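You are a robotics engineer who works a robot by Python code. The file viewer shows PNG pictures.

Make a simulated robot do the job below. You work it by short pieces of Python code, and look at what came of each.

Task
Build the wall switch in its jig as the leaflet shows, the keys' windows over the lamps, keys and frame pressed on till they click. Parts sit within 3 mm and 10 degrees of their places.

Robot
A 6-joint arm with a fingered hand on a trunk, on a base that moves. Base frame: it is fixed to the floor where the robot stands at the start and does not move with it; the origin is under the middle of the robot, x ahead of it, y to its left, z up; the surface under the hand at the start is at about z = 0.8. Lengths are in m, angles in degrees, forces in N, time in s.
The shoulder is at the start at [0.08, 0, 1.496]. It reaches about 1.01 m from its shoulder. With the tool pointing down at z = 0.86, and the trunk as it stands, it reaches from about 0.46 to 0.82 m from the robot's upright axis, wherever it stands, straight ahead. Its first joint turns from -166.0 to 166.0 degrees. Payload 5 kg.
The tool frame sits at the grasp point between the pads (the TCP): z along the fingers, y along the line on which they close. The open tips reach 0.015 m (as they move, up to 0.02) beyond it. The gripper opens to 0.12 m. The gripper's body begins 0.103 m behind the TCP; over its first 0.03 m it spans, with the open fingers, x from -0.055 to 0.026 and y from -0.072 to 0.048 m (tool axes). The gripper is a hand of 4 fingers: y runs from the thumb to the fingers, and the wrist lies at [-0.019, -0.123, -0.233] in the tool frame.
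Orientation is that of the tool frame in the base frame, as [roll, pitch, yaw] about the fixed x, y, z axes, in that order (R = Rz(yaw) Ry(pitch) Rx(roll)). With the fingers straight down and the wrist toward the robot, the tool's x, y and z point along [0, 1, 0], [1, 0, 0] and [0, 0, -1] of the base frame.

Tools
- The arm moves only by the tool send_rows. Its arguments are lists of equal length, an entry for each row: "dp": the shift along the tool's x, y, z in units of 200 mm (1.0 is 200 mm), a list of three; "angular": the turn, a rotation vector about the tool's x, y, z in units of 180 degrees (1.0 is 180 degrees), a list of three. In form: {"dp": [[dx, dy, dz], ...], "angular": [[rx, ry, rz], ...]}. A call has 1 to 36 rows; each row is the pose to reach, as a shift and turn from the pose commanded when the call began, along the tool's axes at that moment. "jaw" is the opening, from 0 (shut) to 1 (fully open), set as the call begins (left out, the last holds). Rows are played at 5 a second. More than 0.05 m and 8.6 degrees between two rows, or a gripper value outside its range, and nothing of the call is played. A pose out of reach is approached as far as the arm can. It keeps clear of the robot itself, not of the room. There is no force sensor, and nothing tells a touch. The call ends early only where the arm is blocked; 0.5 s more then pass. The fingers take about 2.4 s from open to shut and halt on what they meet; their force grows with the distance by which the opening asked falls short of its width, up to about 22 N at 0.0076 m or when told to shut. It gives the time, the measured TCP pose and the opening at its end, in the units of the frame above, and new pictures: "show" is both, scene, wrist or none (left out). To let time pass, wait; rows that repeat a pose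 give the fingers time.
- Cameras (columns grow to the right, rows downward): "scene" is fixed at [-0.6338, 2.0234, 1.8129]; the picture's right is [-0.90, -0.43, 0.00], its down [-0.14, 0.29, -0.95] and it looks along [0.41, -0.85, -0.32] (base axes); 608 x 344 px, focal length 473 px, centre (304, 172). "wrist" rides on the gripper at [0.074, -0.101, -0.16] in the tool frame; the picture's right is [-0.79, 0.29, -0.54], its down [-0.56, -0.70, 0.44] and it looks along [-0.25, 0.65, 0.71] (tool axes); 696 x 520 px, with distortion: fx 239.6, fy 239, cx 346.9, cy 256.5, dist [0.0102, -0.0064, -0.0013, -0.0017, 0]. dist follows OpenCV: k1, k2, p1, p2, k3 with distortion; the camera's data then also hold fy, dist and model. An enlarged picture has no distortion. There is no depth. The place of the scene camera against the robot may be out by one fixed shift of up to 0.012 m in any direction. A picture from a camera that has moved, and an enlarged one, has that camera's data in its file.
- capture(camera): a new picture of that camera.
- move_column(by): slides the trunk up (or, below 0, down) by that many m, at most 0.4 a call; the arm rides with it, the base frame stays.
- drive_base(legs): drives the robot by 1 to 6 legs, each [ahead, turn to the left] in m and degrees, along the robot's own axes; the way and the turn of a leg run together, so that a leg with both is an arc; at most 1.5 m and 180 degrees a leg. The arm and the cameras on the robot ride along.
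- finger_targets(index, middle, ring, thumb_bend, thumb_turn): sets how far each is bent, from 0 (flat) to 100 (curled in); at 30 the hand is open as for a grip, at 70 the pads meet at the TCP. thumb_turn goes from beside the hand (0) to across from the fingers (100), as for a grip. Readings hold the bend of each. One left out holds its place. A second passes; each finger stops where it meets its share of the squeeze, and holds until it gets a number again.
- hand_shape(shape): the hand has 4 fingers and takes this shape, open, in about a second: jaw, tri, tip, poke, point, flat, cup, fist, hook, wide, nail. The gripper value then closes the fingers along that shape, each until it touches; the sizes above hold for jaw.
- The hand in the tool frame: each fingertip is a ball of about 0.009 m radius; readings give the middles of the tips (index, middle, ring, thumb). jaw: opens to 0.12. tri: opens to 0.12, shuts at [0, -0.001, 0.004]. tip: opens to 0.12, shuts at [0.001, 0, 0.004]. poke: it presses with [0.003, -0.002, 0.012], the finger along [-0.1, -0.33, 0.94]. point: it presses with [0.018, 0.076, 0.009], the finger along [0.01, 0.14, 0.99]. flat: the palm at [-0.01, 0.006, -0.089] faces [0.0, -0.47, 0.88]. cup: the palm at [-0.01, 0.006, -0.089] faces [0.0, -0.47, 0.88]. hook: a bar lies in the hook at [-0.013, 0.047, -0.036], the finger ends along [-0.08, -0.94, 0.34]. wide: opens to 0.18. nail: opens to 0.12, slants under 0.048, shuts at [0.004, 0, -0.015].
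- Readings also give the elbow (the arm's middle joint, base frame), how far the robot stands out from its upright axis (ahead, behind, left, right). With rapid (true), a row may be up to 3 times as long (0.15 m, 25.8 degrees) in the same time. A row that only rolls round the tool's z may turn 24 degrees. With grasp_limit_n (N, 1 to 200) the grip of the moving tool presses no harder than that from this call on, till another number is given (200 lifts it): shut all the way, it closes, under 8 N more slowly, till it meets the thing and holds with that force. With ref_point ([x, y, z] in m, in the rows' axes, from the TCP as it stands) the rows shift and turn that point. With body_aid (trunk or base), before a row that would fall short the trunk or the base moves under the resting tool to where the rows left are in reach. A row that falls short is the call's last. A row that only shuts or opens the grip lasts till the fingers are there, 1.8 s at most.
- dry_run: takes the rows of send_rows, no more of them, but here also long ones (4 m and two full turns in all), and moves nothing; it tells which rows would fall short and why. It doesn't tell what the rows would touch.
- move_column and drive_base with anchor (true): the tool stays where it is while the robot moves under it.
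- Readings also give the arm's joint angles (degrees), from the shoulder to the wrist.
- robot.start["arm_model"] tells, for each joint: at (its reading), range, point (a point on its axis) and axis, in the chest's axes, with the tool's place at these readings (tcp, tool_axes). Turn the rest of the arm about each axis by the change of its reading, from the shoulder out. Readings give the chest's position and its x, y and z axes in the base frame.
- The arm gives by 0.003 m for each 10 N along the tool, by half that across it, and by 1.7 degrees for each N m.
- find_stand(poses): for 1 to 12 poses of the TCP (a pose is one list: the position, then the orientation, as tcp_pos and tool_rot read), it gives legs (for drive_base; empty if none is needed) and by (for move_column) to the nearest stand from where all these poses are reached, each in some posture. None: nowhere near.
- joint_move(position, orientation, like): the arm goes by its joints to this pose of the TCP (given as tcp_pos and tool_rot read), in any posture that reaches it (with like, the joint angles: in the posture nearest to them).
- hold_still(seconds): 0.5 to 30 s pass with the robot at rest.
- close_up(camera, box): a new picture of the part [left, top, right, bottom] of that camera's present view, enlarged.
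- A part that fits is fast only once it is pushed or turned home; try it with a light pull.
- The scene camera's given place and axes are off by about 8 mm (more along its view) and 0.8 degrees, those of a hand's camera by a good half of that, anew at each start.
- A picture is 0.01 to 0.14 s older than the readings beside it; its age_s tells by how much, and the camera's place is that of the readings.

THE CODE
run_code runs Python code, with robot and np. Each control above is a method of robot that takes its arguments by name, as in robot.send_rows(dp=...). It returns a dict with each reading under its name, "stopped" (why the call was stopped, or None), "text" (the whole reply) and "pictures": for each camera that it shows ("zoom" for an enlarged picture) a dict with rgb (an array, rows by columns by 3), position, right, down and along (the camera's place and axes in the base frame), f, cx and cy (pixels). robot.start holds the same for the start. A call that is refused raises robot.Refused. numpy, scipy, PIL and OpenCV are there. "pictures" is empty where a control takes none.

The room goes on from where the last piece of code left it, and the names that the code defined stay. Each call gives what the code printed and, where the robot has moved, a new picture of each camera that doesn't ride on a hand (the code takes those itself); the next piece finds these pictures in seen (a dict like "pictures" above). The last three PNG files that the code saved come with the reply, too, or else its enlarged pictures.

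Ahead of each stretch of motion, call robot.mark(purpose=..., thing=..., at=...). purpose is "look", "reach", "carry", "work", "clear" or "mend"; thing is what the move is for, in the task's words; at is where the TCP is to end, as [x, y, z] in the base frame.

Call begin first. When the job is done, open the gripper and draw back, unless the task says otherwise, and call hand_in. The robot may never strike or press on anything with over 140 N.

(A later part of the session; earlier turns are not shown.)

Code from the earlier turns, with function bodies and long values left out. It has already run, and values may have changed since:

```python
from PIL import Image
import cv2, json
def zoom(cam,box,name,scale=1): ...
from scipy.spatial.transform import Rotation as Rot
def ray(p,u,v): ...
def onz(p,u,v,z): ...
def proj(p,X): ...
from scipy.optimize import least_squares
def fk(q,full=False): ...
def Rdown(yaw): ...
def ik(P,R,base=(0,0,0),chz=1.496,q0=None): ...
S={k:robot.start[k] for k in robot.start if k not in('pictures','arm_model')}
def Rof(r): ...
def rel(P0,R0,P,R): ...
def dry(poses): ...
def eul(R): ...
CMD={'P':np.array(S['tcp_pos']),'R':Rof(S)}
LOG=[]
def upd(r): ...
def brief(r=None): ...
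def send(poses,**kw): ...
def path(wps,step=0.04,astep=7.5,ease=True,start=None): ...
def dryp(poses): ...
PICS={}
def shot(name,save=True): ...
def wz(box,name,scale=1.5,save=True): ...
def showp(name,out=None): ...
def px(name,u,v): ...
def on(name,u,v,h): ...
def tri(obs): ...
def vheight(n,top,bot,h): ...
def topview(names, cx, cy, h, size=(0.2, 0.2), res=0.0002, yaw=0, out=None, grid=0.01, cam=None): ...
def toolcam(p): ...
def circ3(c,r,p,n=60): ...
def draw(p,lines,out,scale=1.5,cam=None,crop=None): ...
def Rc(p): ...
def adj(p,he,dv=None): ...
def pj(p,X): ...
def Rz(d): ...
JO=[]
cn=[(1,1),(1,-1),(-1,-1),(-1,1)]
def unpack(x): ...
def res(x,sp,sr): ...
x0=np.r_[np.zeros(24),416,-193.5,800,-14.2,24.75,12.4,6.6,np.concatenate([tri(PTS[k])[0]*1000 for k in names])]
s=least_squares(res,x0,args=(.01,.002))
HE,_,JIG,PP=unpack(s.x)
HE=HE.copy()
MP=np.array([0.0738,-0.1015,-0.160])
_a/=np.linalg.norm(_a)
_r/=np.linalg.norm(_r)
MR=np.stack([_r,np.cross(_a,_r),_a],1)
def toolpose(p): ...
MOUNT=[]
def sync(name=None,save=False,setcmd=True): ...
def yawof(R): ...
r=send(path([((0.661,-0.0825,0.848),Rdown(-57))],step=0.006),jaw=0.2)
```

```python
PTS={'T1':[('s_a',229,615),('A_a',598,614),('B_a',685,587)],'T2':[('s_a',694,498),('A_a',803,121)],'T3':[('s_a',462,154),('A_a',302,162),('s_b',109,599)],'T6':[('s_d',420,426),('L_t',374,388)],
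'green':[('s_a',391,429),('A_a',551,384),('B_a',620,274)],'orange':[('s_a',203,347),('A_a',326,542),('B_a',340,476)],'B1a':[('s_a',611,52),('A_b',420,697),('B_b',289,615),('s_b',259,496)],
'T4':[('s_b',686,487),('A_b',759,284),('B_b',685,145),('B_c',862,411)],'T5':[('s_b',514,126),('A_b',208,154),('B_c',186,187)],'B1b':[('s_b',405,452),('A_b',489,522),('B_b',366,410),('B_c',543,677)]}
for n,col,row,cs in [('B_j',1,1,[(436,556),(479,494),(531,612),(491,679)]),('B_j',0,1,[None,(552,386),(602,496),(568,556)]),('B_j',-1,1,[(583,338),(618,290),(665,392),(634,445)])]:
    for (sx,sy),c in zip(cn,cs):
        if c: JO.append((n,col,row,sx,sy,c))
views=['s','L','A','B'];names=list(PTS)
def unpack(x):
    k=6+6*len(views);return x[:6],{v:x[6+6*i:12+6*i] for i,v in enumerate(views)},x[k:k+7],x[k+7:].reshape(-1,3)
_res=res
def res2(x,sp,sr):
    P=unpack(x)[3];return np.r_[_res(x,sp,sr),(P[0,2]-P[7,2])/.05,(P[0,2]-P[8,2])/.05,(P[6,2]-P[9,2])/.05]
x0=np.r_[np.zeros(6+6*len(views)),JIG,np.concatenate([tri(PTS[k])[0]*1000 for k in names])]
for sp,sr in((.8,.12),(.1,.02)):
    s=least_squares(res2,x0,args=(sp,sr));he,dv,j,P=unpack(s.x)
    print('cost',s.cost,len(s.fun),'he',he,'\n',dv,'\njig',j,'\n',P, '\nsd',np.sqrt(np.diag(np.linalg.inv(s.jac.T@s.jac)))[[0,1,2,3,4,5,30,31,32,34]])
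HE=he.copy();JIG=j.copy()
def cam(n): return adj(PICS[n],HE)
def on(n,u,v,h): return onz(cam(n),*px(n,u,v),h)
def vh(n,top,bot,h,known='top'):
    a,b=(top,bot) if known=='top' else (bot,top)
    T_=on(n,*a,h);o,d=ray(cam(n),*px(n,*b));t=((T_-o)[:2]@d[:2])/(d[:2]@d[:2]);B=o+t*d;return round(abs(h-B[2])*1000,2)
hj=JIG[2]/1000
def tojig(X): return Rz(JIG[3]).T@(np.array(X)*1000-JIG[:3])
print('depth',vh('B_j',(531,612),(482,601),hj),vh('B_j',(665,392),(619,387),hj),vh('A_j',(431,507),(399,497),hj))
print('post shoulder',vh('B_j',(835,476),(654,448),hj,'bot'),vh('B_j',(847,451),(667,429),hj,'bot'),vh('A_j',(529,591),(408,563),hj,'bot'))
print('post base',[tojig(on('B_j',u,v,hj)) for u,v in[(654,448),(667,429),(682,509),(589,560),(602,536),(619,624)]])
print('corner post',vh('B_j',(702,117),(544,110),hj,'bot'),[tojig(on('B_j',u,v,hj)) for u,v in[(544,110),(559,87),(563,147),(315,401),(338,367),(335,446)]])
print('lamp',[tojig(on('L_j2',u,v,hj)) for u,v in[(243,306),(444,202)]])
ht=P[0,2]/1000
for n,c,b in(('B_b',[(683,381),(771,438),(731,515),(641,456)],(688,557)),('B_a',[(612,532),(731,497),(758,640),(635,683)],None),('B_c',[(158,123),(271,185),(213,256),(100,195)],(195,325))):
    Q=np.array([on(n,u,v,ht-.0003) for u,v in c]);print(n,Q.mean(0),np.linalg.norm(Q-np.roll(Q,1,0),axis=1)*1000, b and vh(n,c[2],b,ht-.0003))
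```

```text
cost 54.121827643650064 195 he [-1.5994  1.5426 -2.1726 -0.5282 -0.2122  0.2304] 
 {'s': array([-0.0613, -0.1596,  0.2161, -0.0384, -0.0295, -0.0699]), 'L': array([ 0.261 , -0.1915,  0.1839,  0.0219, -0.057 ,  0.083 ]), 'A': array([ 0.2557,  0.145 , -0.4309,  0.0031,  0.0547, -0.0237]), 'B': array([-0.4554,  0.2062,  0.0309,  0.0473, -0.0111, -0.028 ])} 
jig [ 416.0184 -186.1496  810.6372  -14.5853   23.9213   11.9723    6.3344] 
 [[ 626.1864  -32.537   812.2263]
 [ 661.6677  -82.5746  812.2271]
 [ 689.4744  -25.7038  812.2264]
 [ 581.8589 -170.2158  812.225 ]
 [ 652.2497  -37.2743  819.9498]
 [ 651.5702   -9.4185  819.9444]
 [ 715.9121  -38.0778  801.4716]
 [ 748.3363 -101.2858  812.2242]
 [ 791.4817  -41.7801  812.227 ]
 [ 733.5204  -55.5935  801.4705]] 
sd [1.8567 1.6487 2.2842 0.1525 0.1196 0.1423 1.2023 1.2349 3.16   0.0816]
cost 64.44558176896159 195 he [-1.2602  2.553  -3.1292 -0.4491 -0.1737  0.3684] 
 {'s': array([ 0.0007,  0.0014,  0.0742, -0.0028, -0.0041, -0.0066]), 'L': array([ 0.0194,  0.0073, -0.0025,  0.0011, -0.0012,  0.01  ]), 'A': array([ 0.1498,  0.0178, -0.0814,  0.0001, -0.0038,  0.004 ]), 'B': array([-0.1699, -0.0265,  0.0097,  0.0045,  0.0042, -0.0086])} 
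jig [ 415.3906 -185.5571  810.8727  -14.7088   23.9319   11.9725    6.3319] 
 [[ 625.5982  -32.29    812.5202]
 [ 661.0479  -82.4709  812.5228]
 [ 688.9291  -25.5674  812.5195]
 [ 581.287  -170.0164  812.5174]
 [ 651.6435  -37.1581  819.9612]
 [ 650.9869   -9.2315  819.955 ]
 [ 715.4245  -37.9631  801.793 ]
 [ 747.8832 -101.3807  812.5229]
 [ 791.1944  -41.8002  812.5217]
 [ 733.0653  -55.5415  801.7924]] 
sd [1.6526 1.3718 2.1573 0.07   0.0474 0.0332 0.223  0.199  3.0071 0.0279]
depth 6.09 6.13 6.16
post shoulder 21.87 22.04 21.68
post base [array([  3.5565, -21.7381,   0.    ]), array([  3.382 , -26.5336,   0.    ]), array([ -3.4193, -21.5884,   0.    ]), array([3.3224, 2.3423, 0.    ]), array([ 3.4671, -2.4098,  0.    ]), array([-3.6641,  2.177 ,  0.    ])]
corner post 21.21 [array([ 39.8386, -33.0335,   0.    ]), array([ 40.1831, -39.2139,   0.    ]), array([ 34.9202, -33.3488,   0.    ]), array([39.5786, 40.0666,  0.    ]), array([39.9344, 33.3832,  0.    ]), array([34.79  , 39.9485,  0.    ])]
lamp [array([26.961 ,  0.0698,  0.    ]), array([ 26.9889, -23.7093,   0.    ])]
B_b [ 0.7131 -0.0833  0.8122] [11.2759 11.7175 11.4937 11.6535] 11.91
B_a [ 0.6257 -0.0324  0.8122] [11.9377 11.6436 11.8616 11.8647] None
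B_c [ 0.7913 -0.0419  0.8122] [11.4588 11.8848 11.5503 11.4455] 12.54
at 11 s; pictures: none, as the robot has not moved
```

```python
from scipy.ndimage import map_coordinates, gaussian_filter
def feat(p,mode):
    key='_f'+mode
    if key not in p:
        im=p['rgb'].astype(np.float32)
        if mode=='rgb': f=np.sqrt(im+4)*16
        elif mode=='yel': f=((im[...,0]-im[...,2])/(im[...,0]+im[...,2]+30)*300)[...,None]
        p[key]=np.stack([gaussian_filter(f[...,i],0.7) for i in range(f.shape[2])],2)
    return p[key]
def seg(a,b,n,trim=.12):
    a=np.array(a,float);b=np.array(b,float);t=np.linspace(trim,1-trim,n)[:,None]
    return a+(b-a)*t,np.tile((b-a)/np.linalg.norm(b-a),(n,1))
def circ(c,r,n,u=(1,0,0),v=(0,1,0)):
    t=(np.arange(n)+.5)/n*2*np.pi;u=np.array(u,float);v=np.array(v,float)
    return np.array(c)+r*(np.cos(t)[:,None]*u+np.sin(t)[:,None]*v),-np.sin(t)[:,None]*u+np.cos(t)[:,None]*v
def hit_box(X,C,c,R,half):
    o=(X-c)@R;d=(C-X)@R;d=np.where(abs(d)<1e-12,1e-12,d)
    t1=(-half-o)/d;t2=(half-o)/d;lo=np.minimum(t1,t2).max(1);hi=np.maximum(t1,t2).min(1)
    return (hi>np.maximum(lo,0)+1e-6)&(lo<1)
def hit_ball(X,C,c,r):
    d=C-X;t=np.clip(((c-X)*d).sum(1)/(d*d).sum(1),0,1);return np.linalg.norm(X+t[:,None]*d-c,axis=1)<r
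def search(p,uv,nr,r,mode,sig=None):
    F=feat(p,mode);ss=np.arange(-r-1,r+1.01,.25);tg=np.stack([-nr[:,1],nr[:,0]],1);acc=0
    for k in(-2,-1,0,1,2):
        Q=uv[:,None]+nr[:,None]*ss[None,:,None]+k*tg[:,None]
        acc=acc+np.stack([map_coordinates(F[...,c],[Q[...,1],Q[...,0]],order=1,mode='nearest') for c in range(F.shape[2])],2)/5
    g=np.linalg.norm(acc[:,4:]-acc[:,:-4],axis=2);s2=ss[2:-2]
    w=g*np.exp(-.5*(s2/(sig or r))**2);w[:,1:-1]*=(g[:,1:-1]>=g[:,:-2])&(g[:,1:-1]>=g[:,2:]);w[:,0]=0;w[:,-1]=0
    i=np.clip(w.argmax(1),1,len(s2)-2);k=np.arange(len(uv));a,b,c=g[k,i-1],g[k,i],g[k,i+1]
    off=s2[i]+np.clip(.5*(a-c)/np.minimum(a-2*b+c,-1e-6),-1,1)*.25
    return off,np.where(w.max(1)>0,b,0)
def efit(model,x0,sd,names,rs=(8,5,3,2,2),thr=4,occ=None,out=None,verbose=True,scale=1.5,camf=None,crop=None):
    """model(x,C)-> X (mm, base), T, mode ids, visible.  sd: prior sigmas"""
    x0=np.array(x0,float);x=x0.copy();sd=np.array(sd,float);fr=sd>0;camf=camf or cam
    cams={n:camf(n) for n in names}
    for r in rs:
        M=[]
        for n in names:
            c=cams[n];C=c['position']*1000;X,Tn,md,vis=model(x,C);uv=pj(c,X/1000);d=pj(c,(X+Tn*.1)/1000)-uv
            d/=np.linalg.norm(d,axis=1)[:,None]+1e-12;nr=np.stack([-d[:,1],d[:,0]],1)
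            H,W=c['rgb'].shape[:2];vis=vis&(uv[:,0]>r+3)&(uv[:,0]<W-r-4)&(uv[:,1]>r+3)&(uv[:,1]<H-r-4)
            if occ: vis=vis&~occ(n,X,C,uv)
            off=np.zeros(len(X));g=np.zeros(len(X))
            for m,nm in enumerate(('rgb','yel')):
                k=vis&(md==m)
                if k.any(): off[k],g[k]=search(PICS[n],uv[k],nr[k],r,nm)
            ok=vis&(g>thr);M.append((n,ok,(uv+nr*off[:,None])[ok],nr[ok],np.sqrt(np.minimum(g[ok],20)/20),vis))
        def f(y,cs=max(.5,r/4)):
            xx=x.copy();xx[fr]=y;o=[]
            for n,ok,q,nr,w,vis in M:
                c=cams[n];X=model(xx,c['position']*1000)[0][ok];e=((pj(c,X/1000)-q)*nr).sum(1)
                o.append(w*np.sign(e)*cs*np.sqrt(np.log1p((e/cs)**2))/.7)
            return np.concatenate(o+[(y-x0[fr])/sd[fr]])
        s=least_squares(f,x[fr],x_scale=np.minimum(sd[fr],1),max_nfev=25);x[fr]=s.x
    es=np.concatenate([((pj(cams[n],model(x,cams[n]['position']*1000)[0][ok]/1000)-q)*nr).sum(1) for n,ok,q,nr,w,vis in M])
    cov=np.zeros(len(x));cov[fr]=np.sqrt(np.diag(np.linalg.inv(s.jac.T@s.jac)))
    info=dict(n=len(es),nvis=sum(m[5].sum() for m in M),inl=(abs(es)<1).mean() if len(es) else 0,med=np.median(abs(es)) if len(es) else 9,sd=cov)
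    if verbose: print('fit',x.round(2),'n %d/%d inl %.2f med %.2f'%(info['n'],info['nvis'],info['inl'],info['med']),'sd',cov.round(2))
    info['pts']={n:(pj(cams[n],model(x,cams[n]['position']*1000)[0]/1000),ok,vis) for n,ok,q,nr,w,vis in M}
    if out: overlay(names[-1],[info],out,scale,crop)
    return x,info
def overlay(n,infos,out,scale=1.5,crop=None):
    im=cv2.resize(PICS[n]['rgb'],None,fx=scale,fy=scale,interpolation=cv2.INTER_CUBIC).copy();allp=[]
    for info,col in zip(infos,[(255,0,0),(0,255,0),(255,0,255),(0,255,255)]*4):
        uv,ok,vis=info['pts'][n];uv=(uv+.5)*scale-.5;allp.append(uv[vis])
        for q,o in zip(uv[vis],ok[vis]): cv2.circle(im,tuple(int(a) for a in np.round(q*16)),18,col if o else(255,255,255),-1,cv2.LINE_AA,4)
    if crop:
        a=np.vstack(allp);lo=np.maximum(a.min(0)-crop,0).astype(int);hi=(a.max(0)+crop).astype(int);im=im[lo[1]:hi[1],lo[0]:hi[0]]
    Image.fromarray(im).save(out)
def poseR(x): return Rz(x[3])@Rot.from_rotvec(np.radians([x[4],x[5],0])).as_matrix()
def pack(items,x,R):
    X=np.vstack([i[0][0] for i in items]);Tn=np.vstack([i[0][1] for i in items])
    md=np.concatenate([np.full(len(i[0][0]),i[1]) for i in items]);vis=np.concatenate([np.broadcast_to(i[2],len(i[0][0])) for i in items])
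    return X@R.T+x[:3],Tn@R.T,md,vis
def box_items(lo,hi,c,n=8,mode=1,inner=False,bottom=True):
    lo=np.array(lo,float);hi=np.array(hi,float);B=[lo,hi];it=[]
    front=lambda ax,s:(c[ax]>hi[ax]) if s else (c[ax]<lo[ax])
    for ax in range(3):
        a,b=[k for k in range(3) if k!=ax]
        for sa in(0,1):
            for sb in(0,1):
                P0=lo.copy();P1=hi.copy();P0[a]=P1[a]=B[sa][a];P0[b]=P1[b]=B[sb][b]
                fa,fb=front(a,sa),front(b,sb);sil=fa!=fb
                it.append((seg(P0,P1,n),mode if sil else 0,(sil or(inner and fa and fb)) and (bottom or ax==2 or sb==1)))
    return it
def cube_model(x,C):   # x: bottom centre, yaw, tilt x, tilt y, w, h, disc r, disc up, hole r, hole z
    R=poseR(x);c=R.T@(C-x[:3]);w,h,dr,du,hr,hz=x[6:12]
    it=box_items([-w/2,-w/2,0],[w/2,w/2,h],c,n=10)
    it.append((circ([0,0,h+du],dr,24),1,True))
    for nx,ny in((1,0),(0,1),(-1,0),(0,-1)):
        v=c-[nx*w/2,ny*w/2,hz];it.append((circ([nx*(w/2+.1),ny*(w/2+.1),hz],hr,12,(-ny,nx,0),(0,0,1)),0,(v@[nx,ny,0])/np.linalg.norm(v)>.2))
    return pack(it,x,R)
x,i=efit(cube_model,[747.9,-101.4,800.2,-40,0,0,11.7,12.1,3.3,.2,2,6],[3,3,3,10,0,0,1,1,1,.3,1,2],['s_b','A_b','B_b'],out='o1.png',scale=4,crop=60)
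x,i=efit(cube_model,[625.6,-32.3,800.2,-19,0,0,11.7,12.1,3.3,.2,2,6],[3,3,3,10,0,0,1,1,1,.3,1,2],['s_a','A_a','B_a'],out='o2.png',scale=3,crop=60)
x,i=efit(cube_model,[791.2,-41.8,800.2,-48,0,0,11.7,12.1,3.3,.2,2,6],[3,3,3,10,0,0,1,1,1,.3,1,2],['s_b','A_b','B_c'])
```

```text
fit [ 747.83 -101.19  800.03  -42.25    0.      0.     11.62   12.45    3.41    0.39    2.23    5.34] n 287/288 inl 0.92 med 0.35 sd [0.04 0.05 0.11 0.27 0.   0.   0.04 0.1  0.03 0.08 0.05 0.1 ]
fit [625.58 -32.46 799.52 -19.38   0.     0.    11.73  12.06   3.3    0.43   2.31   5.09] n 260/276 inl 0.72 med 0.38 sd [0.02 0.03 0.12 0.23 0.   0.   0.03 0.13 0.02 0.1  0.05 0.12]
fit [791.12 -41.68 800.18 -50.15   0.     0.    11.81  12.52   3.26  -0.     2.26   5.31] n 285/300 inl 0.91 med 0.42 sd [0.07 0.04 0.13 0.26 0.   0.   0.04 0.12 0.03 0.1  0.04 0.08]
at 11 s; pictures: o1.png, o2.png
```

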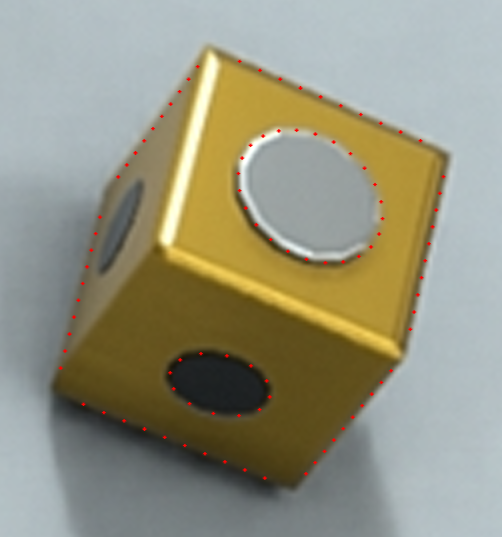

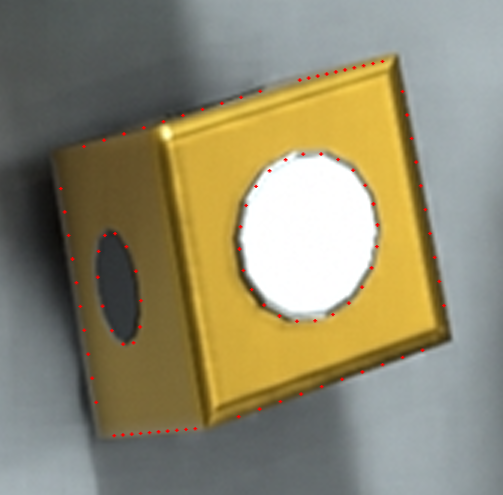

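```python
CUBE=[11.72,12.35,3.32,.3,2.27,5.25]
# jig params: x,y,z,yaw,tx,ty, pitch, off, half, lampx, lampr, posthx, posthy, shoulder, cornerH
def jig_posts(x):
    p,b,a,lx,lr,hx,hy,hs,hc=x[6:15]
    B=[([-hx,k*p-hy,0],[hx,k*p+hy,hs]) for k in(-1,0,1)]
    for sx in(-1,1):
        for sy in(-1,1):
            u=np.array([sx*34.85,sy*33.25]);v=np.array([sx*39.85,sy*39.85])
            B.append(([*np.minimum(u,v),0],[*np.maximum(u,v),hc]))
    return B
def jig_model(x,C):
    R=poseR(x);c=R.T@(C-x[:3]);p,b,a,lx,lr,hx,hy,hs,hc=x[6:15];it=[]
    for k in(-1,0,1):
        for row in(-1,1):
            q=[[row*b+sx*a,k*p+sy*a,0] for sx,sy in cn]
            for i in range(4): it.append((seg(q[i],q[(i+1)%4],6),0,True))
        it.append((circ([lx,k*p,0],lr,20),0,True))
    for lo,hi in jig_posts(x):
        it+=[i for n_,i in enumerate(box_items(lo,hi,c,n=6,mode=0)) if n_>=8]
    return pack(it,x,R)
JP=np.array([*JIG[:4],0,0,23.93,11.97,6.33,27.0,6.33,3.48,2.37,21.9,21.2])
PLACED=[]   # boxes (lo,hi) in the jig frame that hide edges
def jig_occ(n,X,C,uv,shr=0.15,J=None):
    J=JP if J is None else J
    R=poseR(J);o=np.zeros(len(X),bool);Xs=X+(C-X)/np.linalg.norm(C-X,axis=1)[:,None]*.0
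    for (lo,hi),m in [(b_,0) for b_ in jig_posts(J)]+[(b_,1) for b_ in PLACED]:
        lo=np.array(lo,float);hi=np.array(hi,float)+[0,0,2*(1-m)];cc=R@((lo+hi)/2)+J[:3];hf=(hi-lo)/2
        own=(abs((X-cc)@R)<hf+.6+2.0*(1-m)).all(1)&(((X-J[:3])@R)[:,2]>1)&(m==0)
        o|=hit_box(X,C,cc,R,hf+.5)&~own
    return o
x,i=efit(jig_model,JP,[2,2,2,2,0,0,.3,.3,.3,.5,.3,.3,.3,0,0],['L_j1','L_j2','A_j','A_j2','B_j2','B_j'],rs=(3,2,2),occ=jig_occ,out='o1.png')
JP=x.copy()
for nn in(['L_j1','L_j2'],['A_j','A_j2'],['B_j','B_j2']):
    efit(jig_model,JP,[2,2,2,2,0,0]+[0]*9,nn,rs=(3,2,2),occ=jig_occ)
x,i=efit(cube_model,[713.1,-83.3,800,-57,0,0]+CUBE,[3,3,0,10,0,0]+[0]*6,['B_b'],out='o2.png',scale=3,crop=60)
```

```text
fit [ 415.43 -185.51  810.66  -14.7     0.      0.     23.92   11.99    6.45   26.96    6.42    3.46    2.47   21.9    21.2 ] n 1205/1230 inl 0.78 med 0.37 sd [0.01 0.01 0.01 0.01 0.   0.   0.01 0.01 0.01 0.02 0.01 0.03 0.05 0.   0.  ]
fit [ 415.45 -185.52  810.7   -14.7     0.      0.     23.92   11.99    6.45   26.96    6.42    3.46    2.47   21.9    21.2 ] n 432/439 inl 0.99 med 0.18 sd [0.01 0.02 0.1  0.02 0.   0.   0.   0.   0.   0.   0.   0.   0.   0.   0.  ]
fit [ 415.23 -185.29  810.93  -14.7     0.      0.     23.92   11.99    6.45   26.96    6.42    3.46    2.47   21.9    21.2 ] n 427/427 inl 0.98 med 0.18 sd [0.12 0.11 0.14 0.02 0.   0.   0.   0.   0.   0.   0.   0.   0.   0.   0.  ]
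fit [ 415.93 -185.01  810.99  -14.72    0.      0.     23.92   11.99    6.45   26.96    6.42    3.46    2.47   21.9    21.2 ] n 367/367 inl 0.96 med 0.34 sd [0.14 0.14 0.11 0.02 0.   0.   0.   0.   0.   0.   0.   0.   0.   0.   0.  ]
fit [713.13 -83.1  800.   -56.94   0.     0.    11.72  12.35   3.32   0.3    2.27   5.25] n 95/96 inl 0.92 med 0.35 sd [0.02 0.03 0.   0.31 0.   0.   0.   0.   0.   0.   0.   0.  ]
at 11 s; pictures: o1.png, o2.png
```

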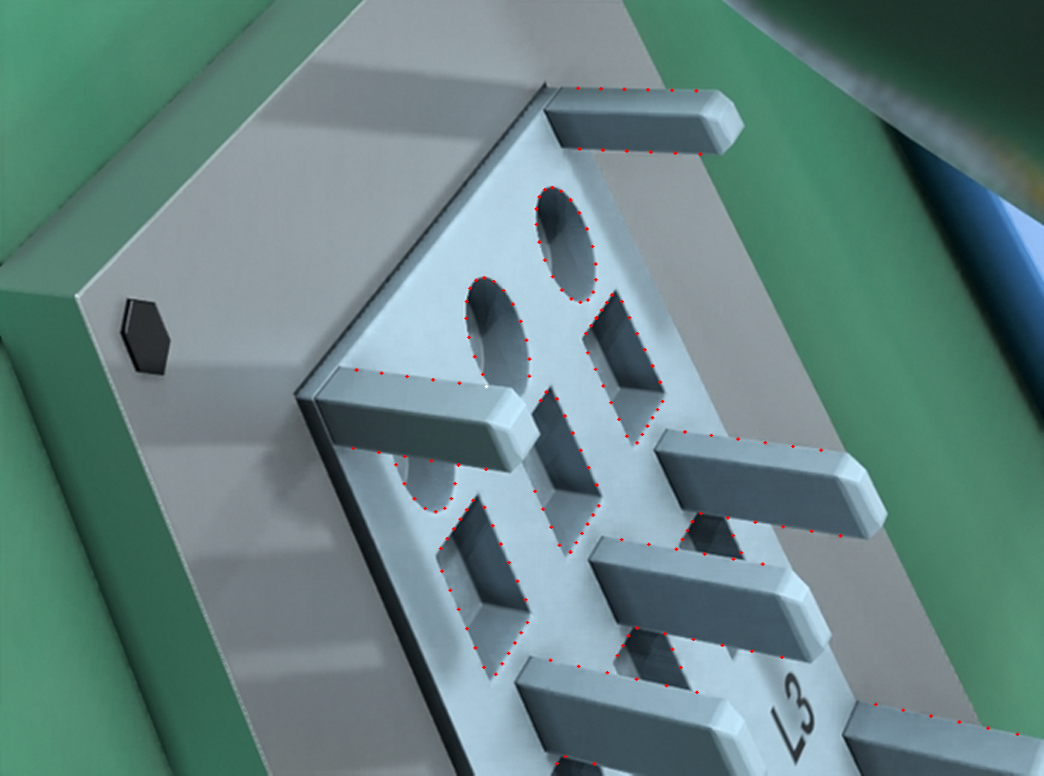

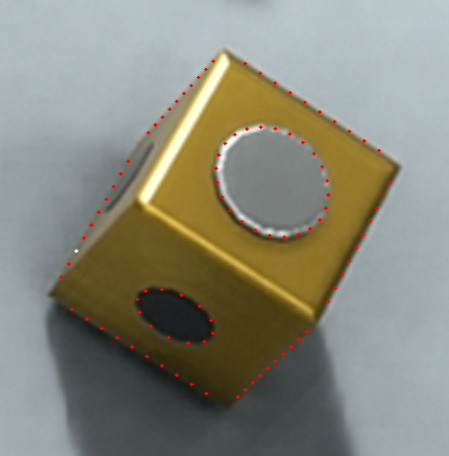

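```python
print(robot.dry_run(dp=[[0,0,0]],angular=[[0,0,0]]))
def tcam(n):
    c=cam(n);P,R=toolpose(PICS[n]);q=dict(c);q['position']=R.T@(c['position']-P)
    for k in('right','down','along'): q[k]=R.T@c[k]
    return q
def tips(n,ft,out,r=(8.3,9.0),scale=1.5):
    tc=tcam(n);draw(PICS[n],[(circ3(np.array(ft[0]),r[0]/1000,tc),(255,0,0)),(circ3(np.array(ft[3]),r[1]/1000,tc),(255,0,0))],out,cam=tc,scale=scale)
tips('A_f',LOG[2]['fingertips'],'o1.png',scale=1);tips('jaw_idx',LOG[0]['fingertips'],'o2.png',scale=1);tips('jaw_thumb',LOG[0]['fingertips'],'o3.png',scale=1)
print(tcam('B_f')['position'])
```

```text
{'stopped': None, 'text': 'every row is in reach\nfingertips at the last pose, as now bent (base frame): [[0.675, -0.102, 0.842], [0.65, -0.085, 0.902], [0.629, -0.094, 0.913], [0.648, -0.063, 0.843]]', 'every row is in reach': '', 'fingertips at the last pose, as now bent (base frame)': [[0.675, -0.102, 0.842], [0.65, -0.085, 0.902], [0.629, -0.094, 0.913], [0.648, -0.063, 0.843]], 'pictures': {}}
[ 0.0742 -0.1057 -0.1604]
at 11 s; pictures: scene, o1.png, o2.png, o3.png
```

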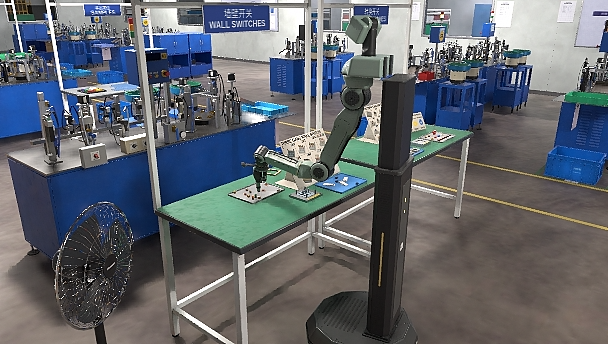

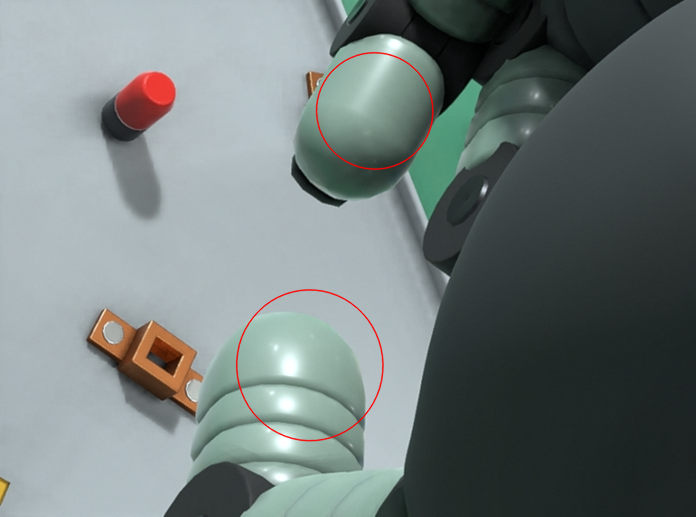

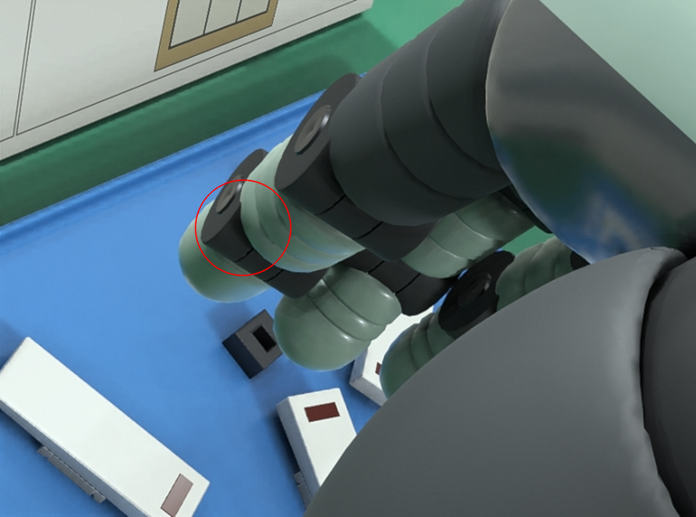

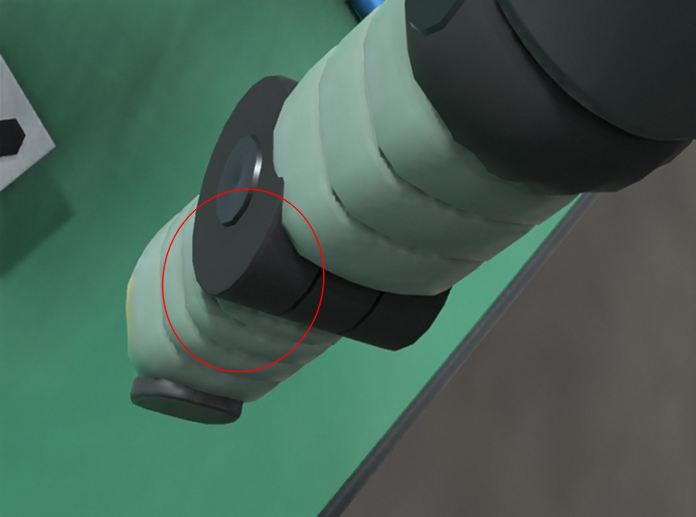

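```python
FO=[('A_f',LOG[2]['fingertips'][0],(353,141),4),('A_f',LOG[2]['fingertips'][3],(281,386),6),('jaw_idx',LOG[0]['fingertips'][0],(227,255),4),('jaw_thumb',LOG[0]['fingertips'][3],(208,309),8)]
def res3(x,sp,sr):
    o=[res2(x,sp,sr)]
    for n,ft,uv,sg in FO:
        P,R=toolpose(PICS[n]);o.append((pj(adj(PICS[n],x[:6]),P+R@ft)[0]-uv)/sg)
    return np.concatenate(o)
for sp,sr in((.3,.05),(.1,.02)):
    s=least_squares(res3,x0,args=(sp,sr));he,dv,j,P=unpack(s.x)
    print('cost',s.cost,'he',he,'tool',MR@he[:3],'jig',j,'top',P[0],'\n fingers',s.fun[-8:].round(1))
    print(dv)
```

```text
cost 66.84261319742032 he [ 1.8866 -1.9516 -7.0786 -0.5473 -0.1748  0.2218] tool [ 1.3889 -2.7101 -6.9427] jig [ 416.22   -186.3061  817.5677  -14.6302   23.9298   11.9756    6.3358] top [626.4812 -32.6892 818.8333] 
 fingers [-0.6 -1.   0.3  0.5 -0.8 -0.8  1.3 -1.9]
{'s': array([ 0.0502, -0.4063,  0.2263, -0.0445, -0.0151, -0.0297]), 'L': array([ 0.2094, -0.0385,  0.1907,  0.0073, -0.0279,  0.0293]), 'A': array([ 0.1951,  0.2122, -0.3401,  0.0041,  0.0175, -0.0025]), 'B': array([-0.4547,  0.2326, -0.0769,  0.0271, -0.0213, -0.0118])}
cost 81.10585094476085 he [ 2.1559 -1.1106 -8.0122 -0.4787 -0.1326  0.3087] tool [ 0.9415 -3.8313 -7.3831] jig [ 415.6559 -185.7728  818.0956  -14.6987   23.9248   11.969     6.3319] top [625.9213 -32.4178 819.3303] 
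 fingers [-1.3 -2.2 -0.1 -0.6 -1.5 -1.6  1.1 -3. ]
{'s': array([ 0.0395, -0.1032,  0.0883, -0.0167, -0.0086, -0.0068]), 'L': array([ 0.0508,  0.0021,  0.03  ,  0.0021, -0.0072,  0.0071]), 'A': array([ 0.1573,  0.0856, -0.0969,  0.0057, -0.0047,  0.0054]), 'B': array([-0.2476,  0.0155, -0.0213,  0.0078,  0.0008, -0.0085])}
at 11 s; pictures: none, as the robot has not moved
```

```python
s=least_squares(res3,x0,args=(.2,.035));he,dv,j,P=unpack(s.x);HE=he.copy();JIG=j.copy();print(HE,JIG,P[0])
JP[:4]=JIG[:4]
JP,i=efit(jig_model,JP,[2,2,2,2,0,0]+[0]*9,['L_j1','L_j2','A_j','B_j'],rs=(4,3,2),occ=jig_occ)
ZF=P[0,2]-12.6
xT,i=efit(cube_model,[713.5,-83.3,ZF,-57,0,0]+CUBE,[3,3,0,10,0,0]+[0]*6,['B_b'])
efit(cube_model,[748.3,-101.3,ZF,-42,0,0]+CUBE,[3,3,3,10,0,0]+[0]*6,['s_b','A_b','B_b'])
PINCH=np.array([0.5,0,4.5])
def grasp_pose(x,yaw,hball,dx=0,dy=0):
    R=Rdown(yaw);return (np.array([x[0],x[1],x[2]+hball])+R@([dx,dy,0]-PINCH))/1000,R
Pg,Rg=grasp_pose(xT,xT[3],16,dx=2)
print(Pg)
robot.mark(purpose='reach',thing='first terminal',at=Pg.tolist())
rows=path([(Pg+[-.006,0,.021],Rg),(Pg+[0,0,.011],Rg),(Pg,Rg)],step=0.014)
print(len(rows))
r=send(rows,jaw=0.2);print(r['fingertips'],r['bend'])
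p=sync('C',True,setcmd=False)
wz([290,262,406,349],'C_f');tips('C_f',S['fingertips'],'C_f.png')
```

```text
[ 1.9521 -1.7008 -7.463  -0.5372 -0.1509  0.2515] [ 415.9792 -186.0524  817.8659  -14.6656   23.9228   11.9709    6.3335] [626.2515 -32.5801 819.0239]
fit [ 415.85 -185.96  818.    -14.64    0.      0.     23.92   11.99    6.45   26.96    6.42    3.46    2.47   21.9    21.2 ] n 754/846 inl 0.93 med 0.31 sd [0.01 0.01 0.02 0.02 0.   0.   0.   0.   0.   0.   0.   0.   0.   0.   0.  ]
fit [714.07 -83.55 806.42 -56.86   0.     0.    11.72  12.35   3.32   0.3    2.27   5.25] n 95/96 inl 0.87 med 0.34 sd [0.02 0.03 0.   0.31 0.   0.   0.   0.   0.   0.   0.   0.  ]
fit [ 748.53 -101.1   807.15  -42.13    0.      0.     11.72   12.35    3.32    0.3     2.27    5.25] n 284/288 inl 0.61 med 0.67 sd [0.04 0.06 0.1  0.29 0.   0.   0.   0.   0.   0.   0.   0.  ]
[ 0.7153 -0.0827  0.8269]
6
[[0.0003, 0.0202, 0.0031], [-0.0118, -0.004, -0.055], [-0.0328, -0.0081, -0.0643], [-0.0001, -0.0219, 0.0031]] [62.0, 93.0, 95.0, 62.0, 100.0]
actual [ 0.7151 -0.0829  0.828 ] yaw -56.98 tilt [ 0.14 -0.32] | off cmd mm [-0.21 -0.2   1.07] [-0.32 -0.14 -0.12] gap 0.0264
at 12 s; pictures: scene, C.png, C_f.png
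```

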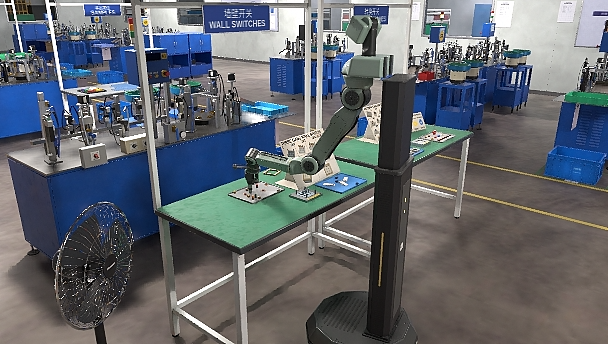

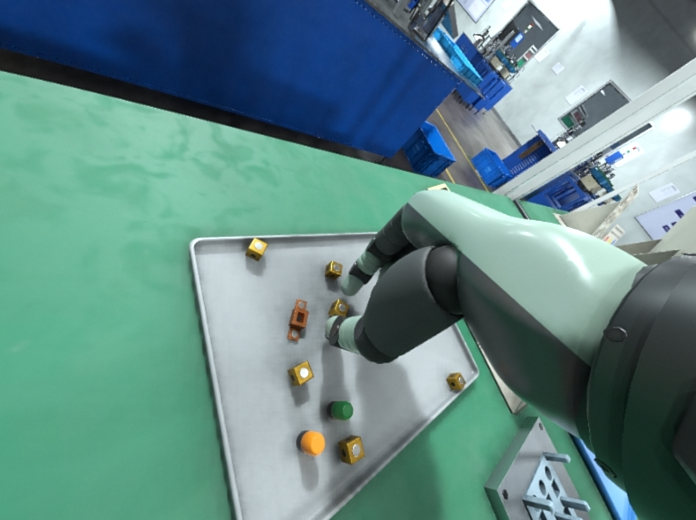

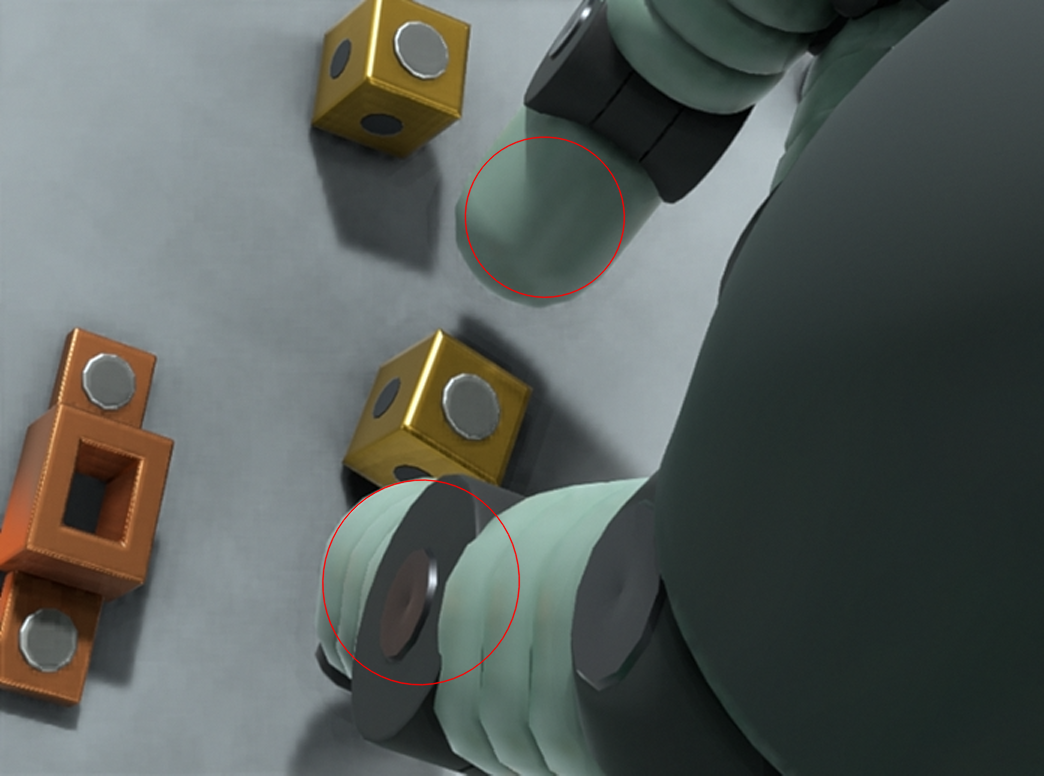

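```python
def fing_occ(n,X,C,uv):
    P,R=toolpose(PICS[n]);ft=np.array(PICS[n].get('ft',S['fingertips']))*1000;o=np.zeros(len(X),bool)
    for t,r in((0,10.3),(6,10.8),(12,11.5),(18,12.5),(26,12),(36,13),(48,17),(60,20),(75,24)):
        o|=hit_ball(X,C,P*1000+R@(ft[3]+t*np.array([0,-.55,-.83]) if t<=18 else ft[3]+18*np.array([0,-.55,-.83])+(t-18)*np.array([-.05,-.15,-.98])),r)
    for t,r in((0,9.3),(8,9.5),(16,11),(24,11),(34,11),(46,12)):
        o|=hit_ball(X,C,P*1000+R@(ft[0]+t*np.array([0,.4,-.92])),r)
    return o
xT,i=efit(cube_model,xT,[3,3,1,5,0,0]+[0]*6,['B_b','C_f'],occ=lambda n,*a:fing_occ(n,*a) if n[0]=='C' else np.zeros(len(a[0]),bool))
xT1,i=efit(cube_model,xT,[3,3,0,5,0,0]+[0]*6,['C_f'],occ=fing_occ,out='o1.png',scale=3,crop=80)
wz([270,385,386,472],'C_a',save=False);wz([230,225,346,312],'C_b',save=False);wz([400,340,516,427],'C_t',save=False)
for x_,nn in(([626,-32.5,807,-19],['s_a','A_a','B_a','C_a']),([791.6,-41.8,807,-50],['s_b','A_b','B_c','C_b']),([581.8,-170.3,807,-93],['s_d','L_t','C_t'])):
    efit(cube_model,x_+[0,0]+CUBE,[3,3,3,5,0,0]+[0]*6,nn)
```

```text
fit [713.75 -82.63 807.98 -57.18   0.     0.    11.72  12.35   3.32   0.3    2.27   5.25] n 177/177 inl 0.86 med 0.36 sd [0.02 0.08 0.11 0.24 0.   0.   0.   0.   0.   0.   0.   0.  ]
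fit [713.74 -82.63 807.98 -57.34   0.     0.    11.72  12.35   3.32   0.3    2.27   5.25] n 81/81 inl 0.86 med 0.29 sd [0.02 0.03 0.   0.37 0.   0.   0.   0.   0.   0.   0.   0.  ]
fit [626.14 -32.52 807.08 -19.55   0.     0.    11.72  12.35   3.32   0.3    2.27   5.25] n 335/384 inl 0.77 med 0.62 sd [0.02 0.02 0.05 0.18 0.   0.   0.   0.   0.   0.   0.   0.  ]
fit [791.68 -41.63 807.17 -50.32   0.     0.    11.72  12.35   3.32   0.3    2.27   5.25] n 376/396 inl 0.68 med 0.67 sd [0.05 0.04 0.09 0.22 0.   0.   0.   0.   0.   0.   0.   0.  ]
fit [ 581.71 -170.6   806.59  -93.74    0.      0.     11.72   12.35    3.32    0.3     2.27    5.25] n 254/300 inl 0.63 med 0.74 sd [0.02 0.02 0.03 0.2  0.   0.   0.   0.   0.   0.   0.   0.  ]
at 12 s; pictures: o1.png
```

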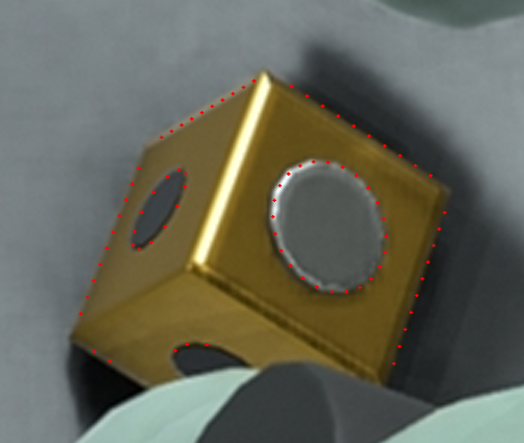

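```python
ZF=807.1;PINCH=np.array([0.2,-0.6,3.5])
xT[2]=ZF
xT,i=efit(cube_model,xT,[3,3,0,5,0,0]+[0]*6,['C_f'],occ=fing_occ)
Pg,Rg=grasp_pose(xT,xT[3],11.2,dx=2)
ACT={}
def act(): return PICS[LAST[0]]['P'],PICS[LAST[0]]['Rt']
LAST=['C']
_sync=sync
def look(name,save=False):
    p=_sync(name,save,setcmd=False);LAST[0]=name;p['ft']=S['fingertips'];return p
def corrected(P,R,rot=True):
    """command that should bring the actual pose to (P,R), given the present offset"""
    Pa,Ra=act();return CMD['P']+(P-Pa),((R@Ra.T@CMD['R']) if rot else R)
robot.mark(purpose='reach',thing='first terminal',at=Pg.tolist())
r=send(path([corrected(Pg,Rg,False)],step=0.004));look('D0');print('want',Pg,r['fingertips'])
r=send([(CMD['P'],CMD['R'])],jaw=0,grasp_limit_n=5);look('D');print(r['fingertips'],r['t'])
wz([290,262,406,349],'D_f');tips('D_f',S['fingertips'],'D_f.png')
```

```text
fit [713.73 -83.28 807.1  -57.18   0.     0.    11.72  12.35   3.32   0.3    2.27   5.25] n 82/82 inl 0.87 med 0.42 sd [0.02 0.03 0.   0.36 0.   0.   0.   0.   0.   0.   0.   0.  ]
actual [ 0.7153 -0.0819  0.8218] yaw -57.07 tilt [ 0.15 -0.34] | off cmd mm [-0.52  0.75  1.1 ] [-0.34 -0.15  0.11] gap 0.0264
want [ 0.7156 -0.0828  0.8218] [[0.0003, 0.0202, 0.0031], [-0.0118, -0.004, -0.055], [-0.0328, -0.0081, -0.0643], [-0.0001, -0.0219, 0.0031]]
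actual [ 0.7152 -0.0818  0.8215] yaw -57.06 tilt [ 0.15 -0.34] | off cmd mm [-0.61  0.86  0.8 ] [-0.34 -0.15  0.12] gap 0.0058
[[0.0019, 0.0135, 0.0051], [-0.0111, -0.0048, -0.0616], [-0.033, -0.008, -0.0708], [0.0007, -0.0132, 0.0038]] 14.6
at 15 s; pictures: scene, D_f.png
```

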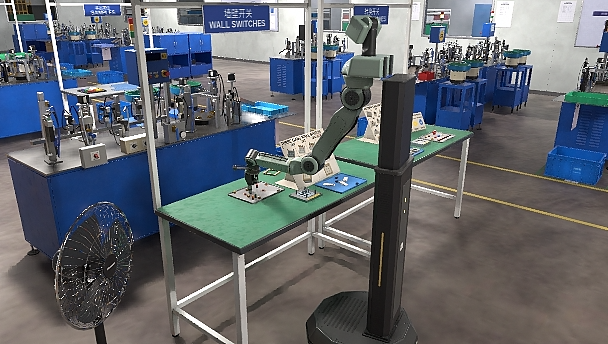

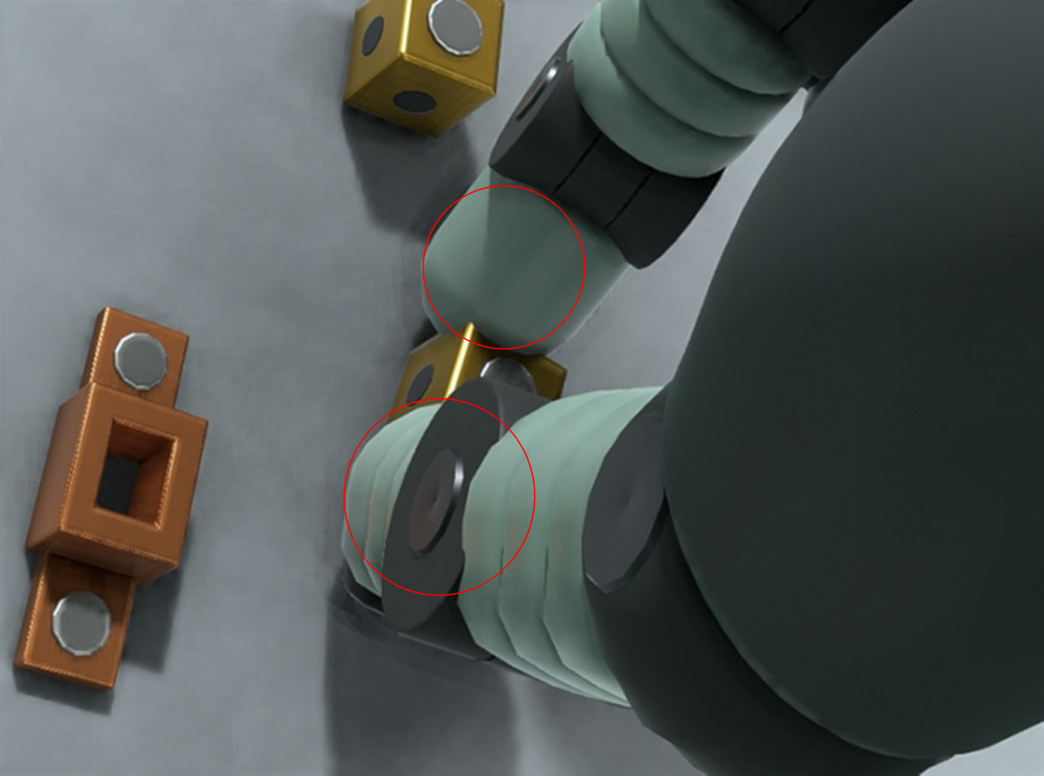

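```python
def fing_occ(n,X,C,uv,idx=8.0):
    P,R=toolpose(PICS[n]);ft=np.array(PICS[n].get('ft',S['fingertips']))*1000;o=np.zeros(len(X),bool)
    for t,r in((0,9.6),(6,10.3),(12,11.5),(18,13.2),(26,12),(36,13),(48,17),(60,20),(75,24)):
        o|=hit_ball(X,C,P*1000+R@(ft[3]+t*np.array([0,-.55,-.83]) if t<=18 else ft[3]+18*np.array([0,-.55,-.83])+(t-18)*np.array([-.05,-.15,-.98])),r)
    for t,r in((0,9.6),(8,9.5),(16,11),(24,11),(34,11),(46,12)):
        o|=hit_ball(X,C,P*1000+R@(ft[0]+t*np.array([0,.5,-.86])),r)
    return o
def totool(n,x):
    P,R=toolpose(PICS[n]);return R.T@(x[:3]-P*1000),R.T@poseR(x)
def tparams(P,R):
    yaw=np.degrees(np.arctan2(R[1,0]-R[0,1],R[0,0]+R[1,1]));v=np.degrees(Rot.from_matrix(Rz(yaw).T@R).as_rotvec());return np.r_[P,yaw,v[:2]]
def fromtool(n,H):
    P,R=toolpose(PICS[n]);return tparams(P*1000+R@H[0],R@H[1])
xa,i=efit(cube_model,xT,[1,2,0,4,0,0]+[0]*6,['D_f'],occ=fing_occ,out='o1.png',scale=5,crop=120,rs=(6,4,3,2,2))
xb,i=efit(cube_model,xa,[1,2,.4,4,3,3]+[0]*6,['D_f'],occ=fing_occ,out='o2.png',scale=5,crop=120,rs=(4,3,2,2))
print(totool('D_f',xa)[0],totool('D_f',xb)[0])
```

```text
fit [713.48 -82.15 807.1  -54.3    0.     0.    11.72  12.35   3.32   0.3    2.27   5.25] n 28/32 inl 0.68 med 0.33 sd [0.04 0.06 0.   0.91 0.   0.   0.   0.   0.   0.   0.   0.  ]
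fit [713.09 -81.63 807.07 -56.24  -0.42   3.38  11.72  12.35   3.32   0.3    2.27   5.25] n 28/31 inl 0.93 med 0.17 sd [0.07 0.32 0.39 0.97 0.53 0.89 0.   0.   0.   0.   0.   0.  ]
[-1.611  -0.6807 14.4244] [-1.656  -1.3203 14.4478]
at 15 s; pictures: o1.png, o2.png
```

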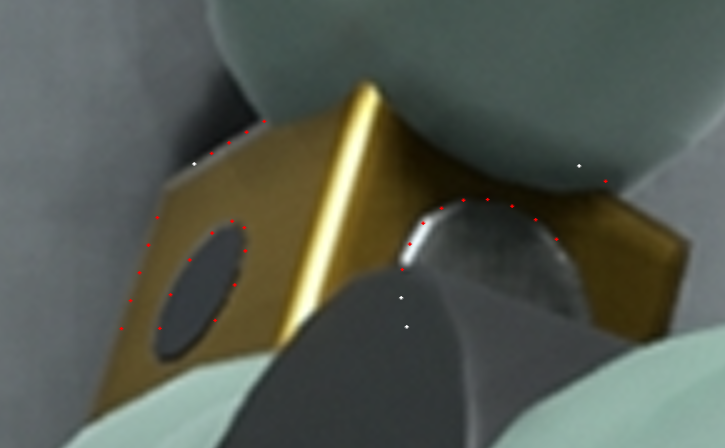

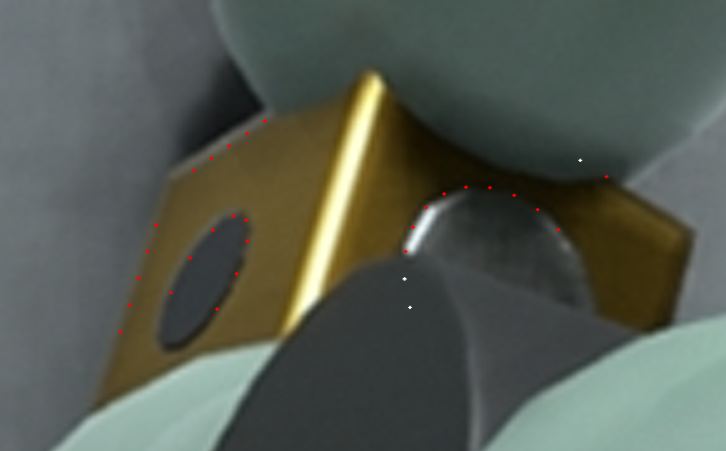

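```python
from matplotlib.path import Path as MPath
```

```text
Traceback (most recent call last):
  File "code33", line 2, in <module>
    from matplotlib.path import Path as MPath
ModuleNotFoundError: No module named 'matplotlib'
at 15 s; pictures: none, as the robot has not moved
```

```python
_poly=np.array([(343,540),(350,470),(375,430),(400,412),(440,403),(455,390),(485,376),(510,380),(560,398),(600,391),(665,385),(700,290),(780,130),(900,0),(1500,-200),(1500,1100),(630,708),(400,640),(345,600)],float)
def _norm(p,uv): return (np.atleast_2d(uv)-[p['cx'],p['cy']])/p['f']
_p=PICS['D_f'];THP=_norm(_p,(_poly+.5)/1.5-.5);TH0=_norm(_p,pj(tcam('D_f'),np.array(S['fingertips'][3])))[0]
_wz=wz
def wz(box,name,scale=1.5,save=True):
    z=_wz(box,name,scale,save);z['ft']=S['fingertips'];return z
PICS['D_f']['ft']=S['fingertips']
def fing_occ(n,X,C,uv,m=3):
    p=PICS[n];P,R=toolpose(p);ft=np.array(p.get('ft',S['fingertips']))
    sh=_norm(p,pj(tcam(n),ft[3]))[0]-TH0;w=np.ones(len(THP));w[10:17]=.6
    poly=((THP+w[:,None]*sh)*p['f']+[p['cx'],p['cy']]).astype(np.float32)
    o=np.array([cv2.pointPolygonTest(poly,(float(a),float(b)),True)>-m for a,b in uv])
    for t,r in((0,9.4),(8,9.5),(16,11),(24,11),(34,11),(46,12)):
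        o|=hit_ball(X,C,P*1000+R@(ft[0]*1000+[0,0,.4]+t*np.array([0,.5,-.86])),r)
    return o
def cube_model(x,C,n=24):
    R=poseR(x);c=R.T@(C-x[:3]);w,h,dr,du,hr,hz=x[6:12]
    it=box_items([-w/2,-w/2,0],[w/2,w/2,h],c,n=n)
    it=[((lambda a:(a[0].mean(0)+(a[0]-a[0].mean(0))*1.17,a[1]))(i[0]),i[1],i[2]) for i in it]
    it.append((circ([0,0,h+du],dr,36),1,True))
    for nx,ny in((1,0),(0,1),(-1,0),(0,-1)):
        v=c-[nx*w/2,ny*w/2,hz];it.append((circ([nx*(w/2+.1),ny*(w/2+.1),hz],hr,20,(-ny,nx,0),(0,0,1)),0,(v@[nx,ny,0])/np.linalg.norm(v)>.2))
    return pack(it,x,R)
xa,i=efit(cube_model,xa,[1,2,0,4,0,0]+[0]*6,['D_f'],occ=fing_occ,out='o1.png',scale=4,crop=60,rs=(6,4,3,2,2))
xb,i=efit(cube_model,xa,[1,2,.3,4,3,3]+[0]*6,['D_f'],occ=fing_occ,out='o2.png',scale=4,crop=60,rs=(4,3,2,2))
print(totool('D_f',xa)[0],totool('D_f',xb)[0])
efit(cube_model,xT,[1,2,.3,4,3,3]+[0]*6,['C_f'],occ=fing_occ,rs=(4,3,2,2));
```

```text
fit [713.31 -81.88 807.1  -55.16   0.     0.    11.72  12.35   3.32   0.3    2.27   5.25] n 73/83 inl 0.64 med 0.23 sd [0.03 0.04 0.   0.38 0.   0.   0.   0.   0.   0.   0.   0.  ]
fit [713.06 -81.64 806.94 -56.21  -0.09   3.9   11.72  12.35   3.32   0.3    2.27   5.25] n 72/76 inl 0.97 med 0.22 sd [0.05 0.22 0.28 0.43 0.36 0.61 0.   0.   0.   0.   0.   0.  ]
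[-1.606  -0.9964 14.4224] [-1.6864 -1.3317 14.5794]
fit [713.6  -83.02 807.13 -57.79  -0.02   1.98  11.72  12.35   3.32   0.3    2.27   5.25] n 84/84 inl 0.95 med 0.17 sd [0.04 0.22 0.29 0.33 0.34 0.64 0.   0.   0.   0.   0.   0.  ]
at 15 s; pictures: o1.png, o2.png
```

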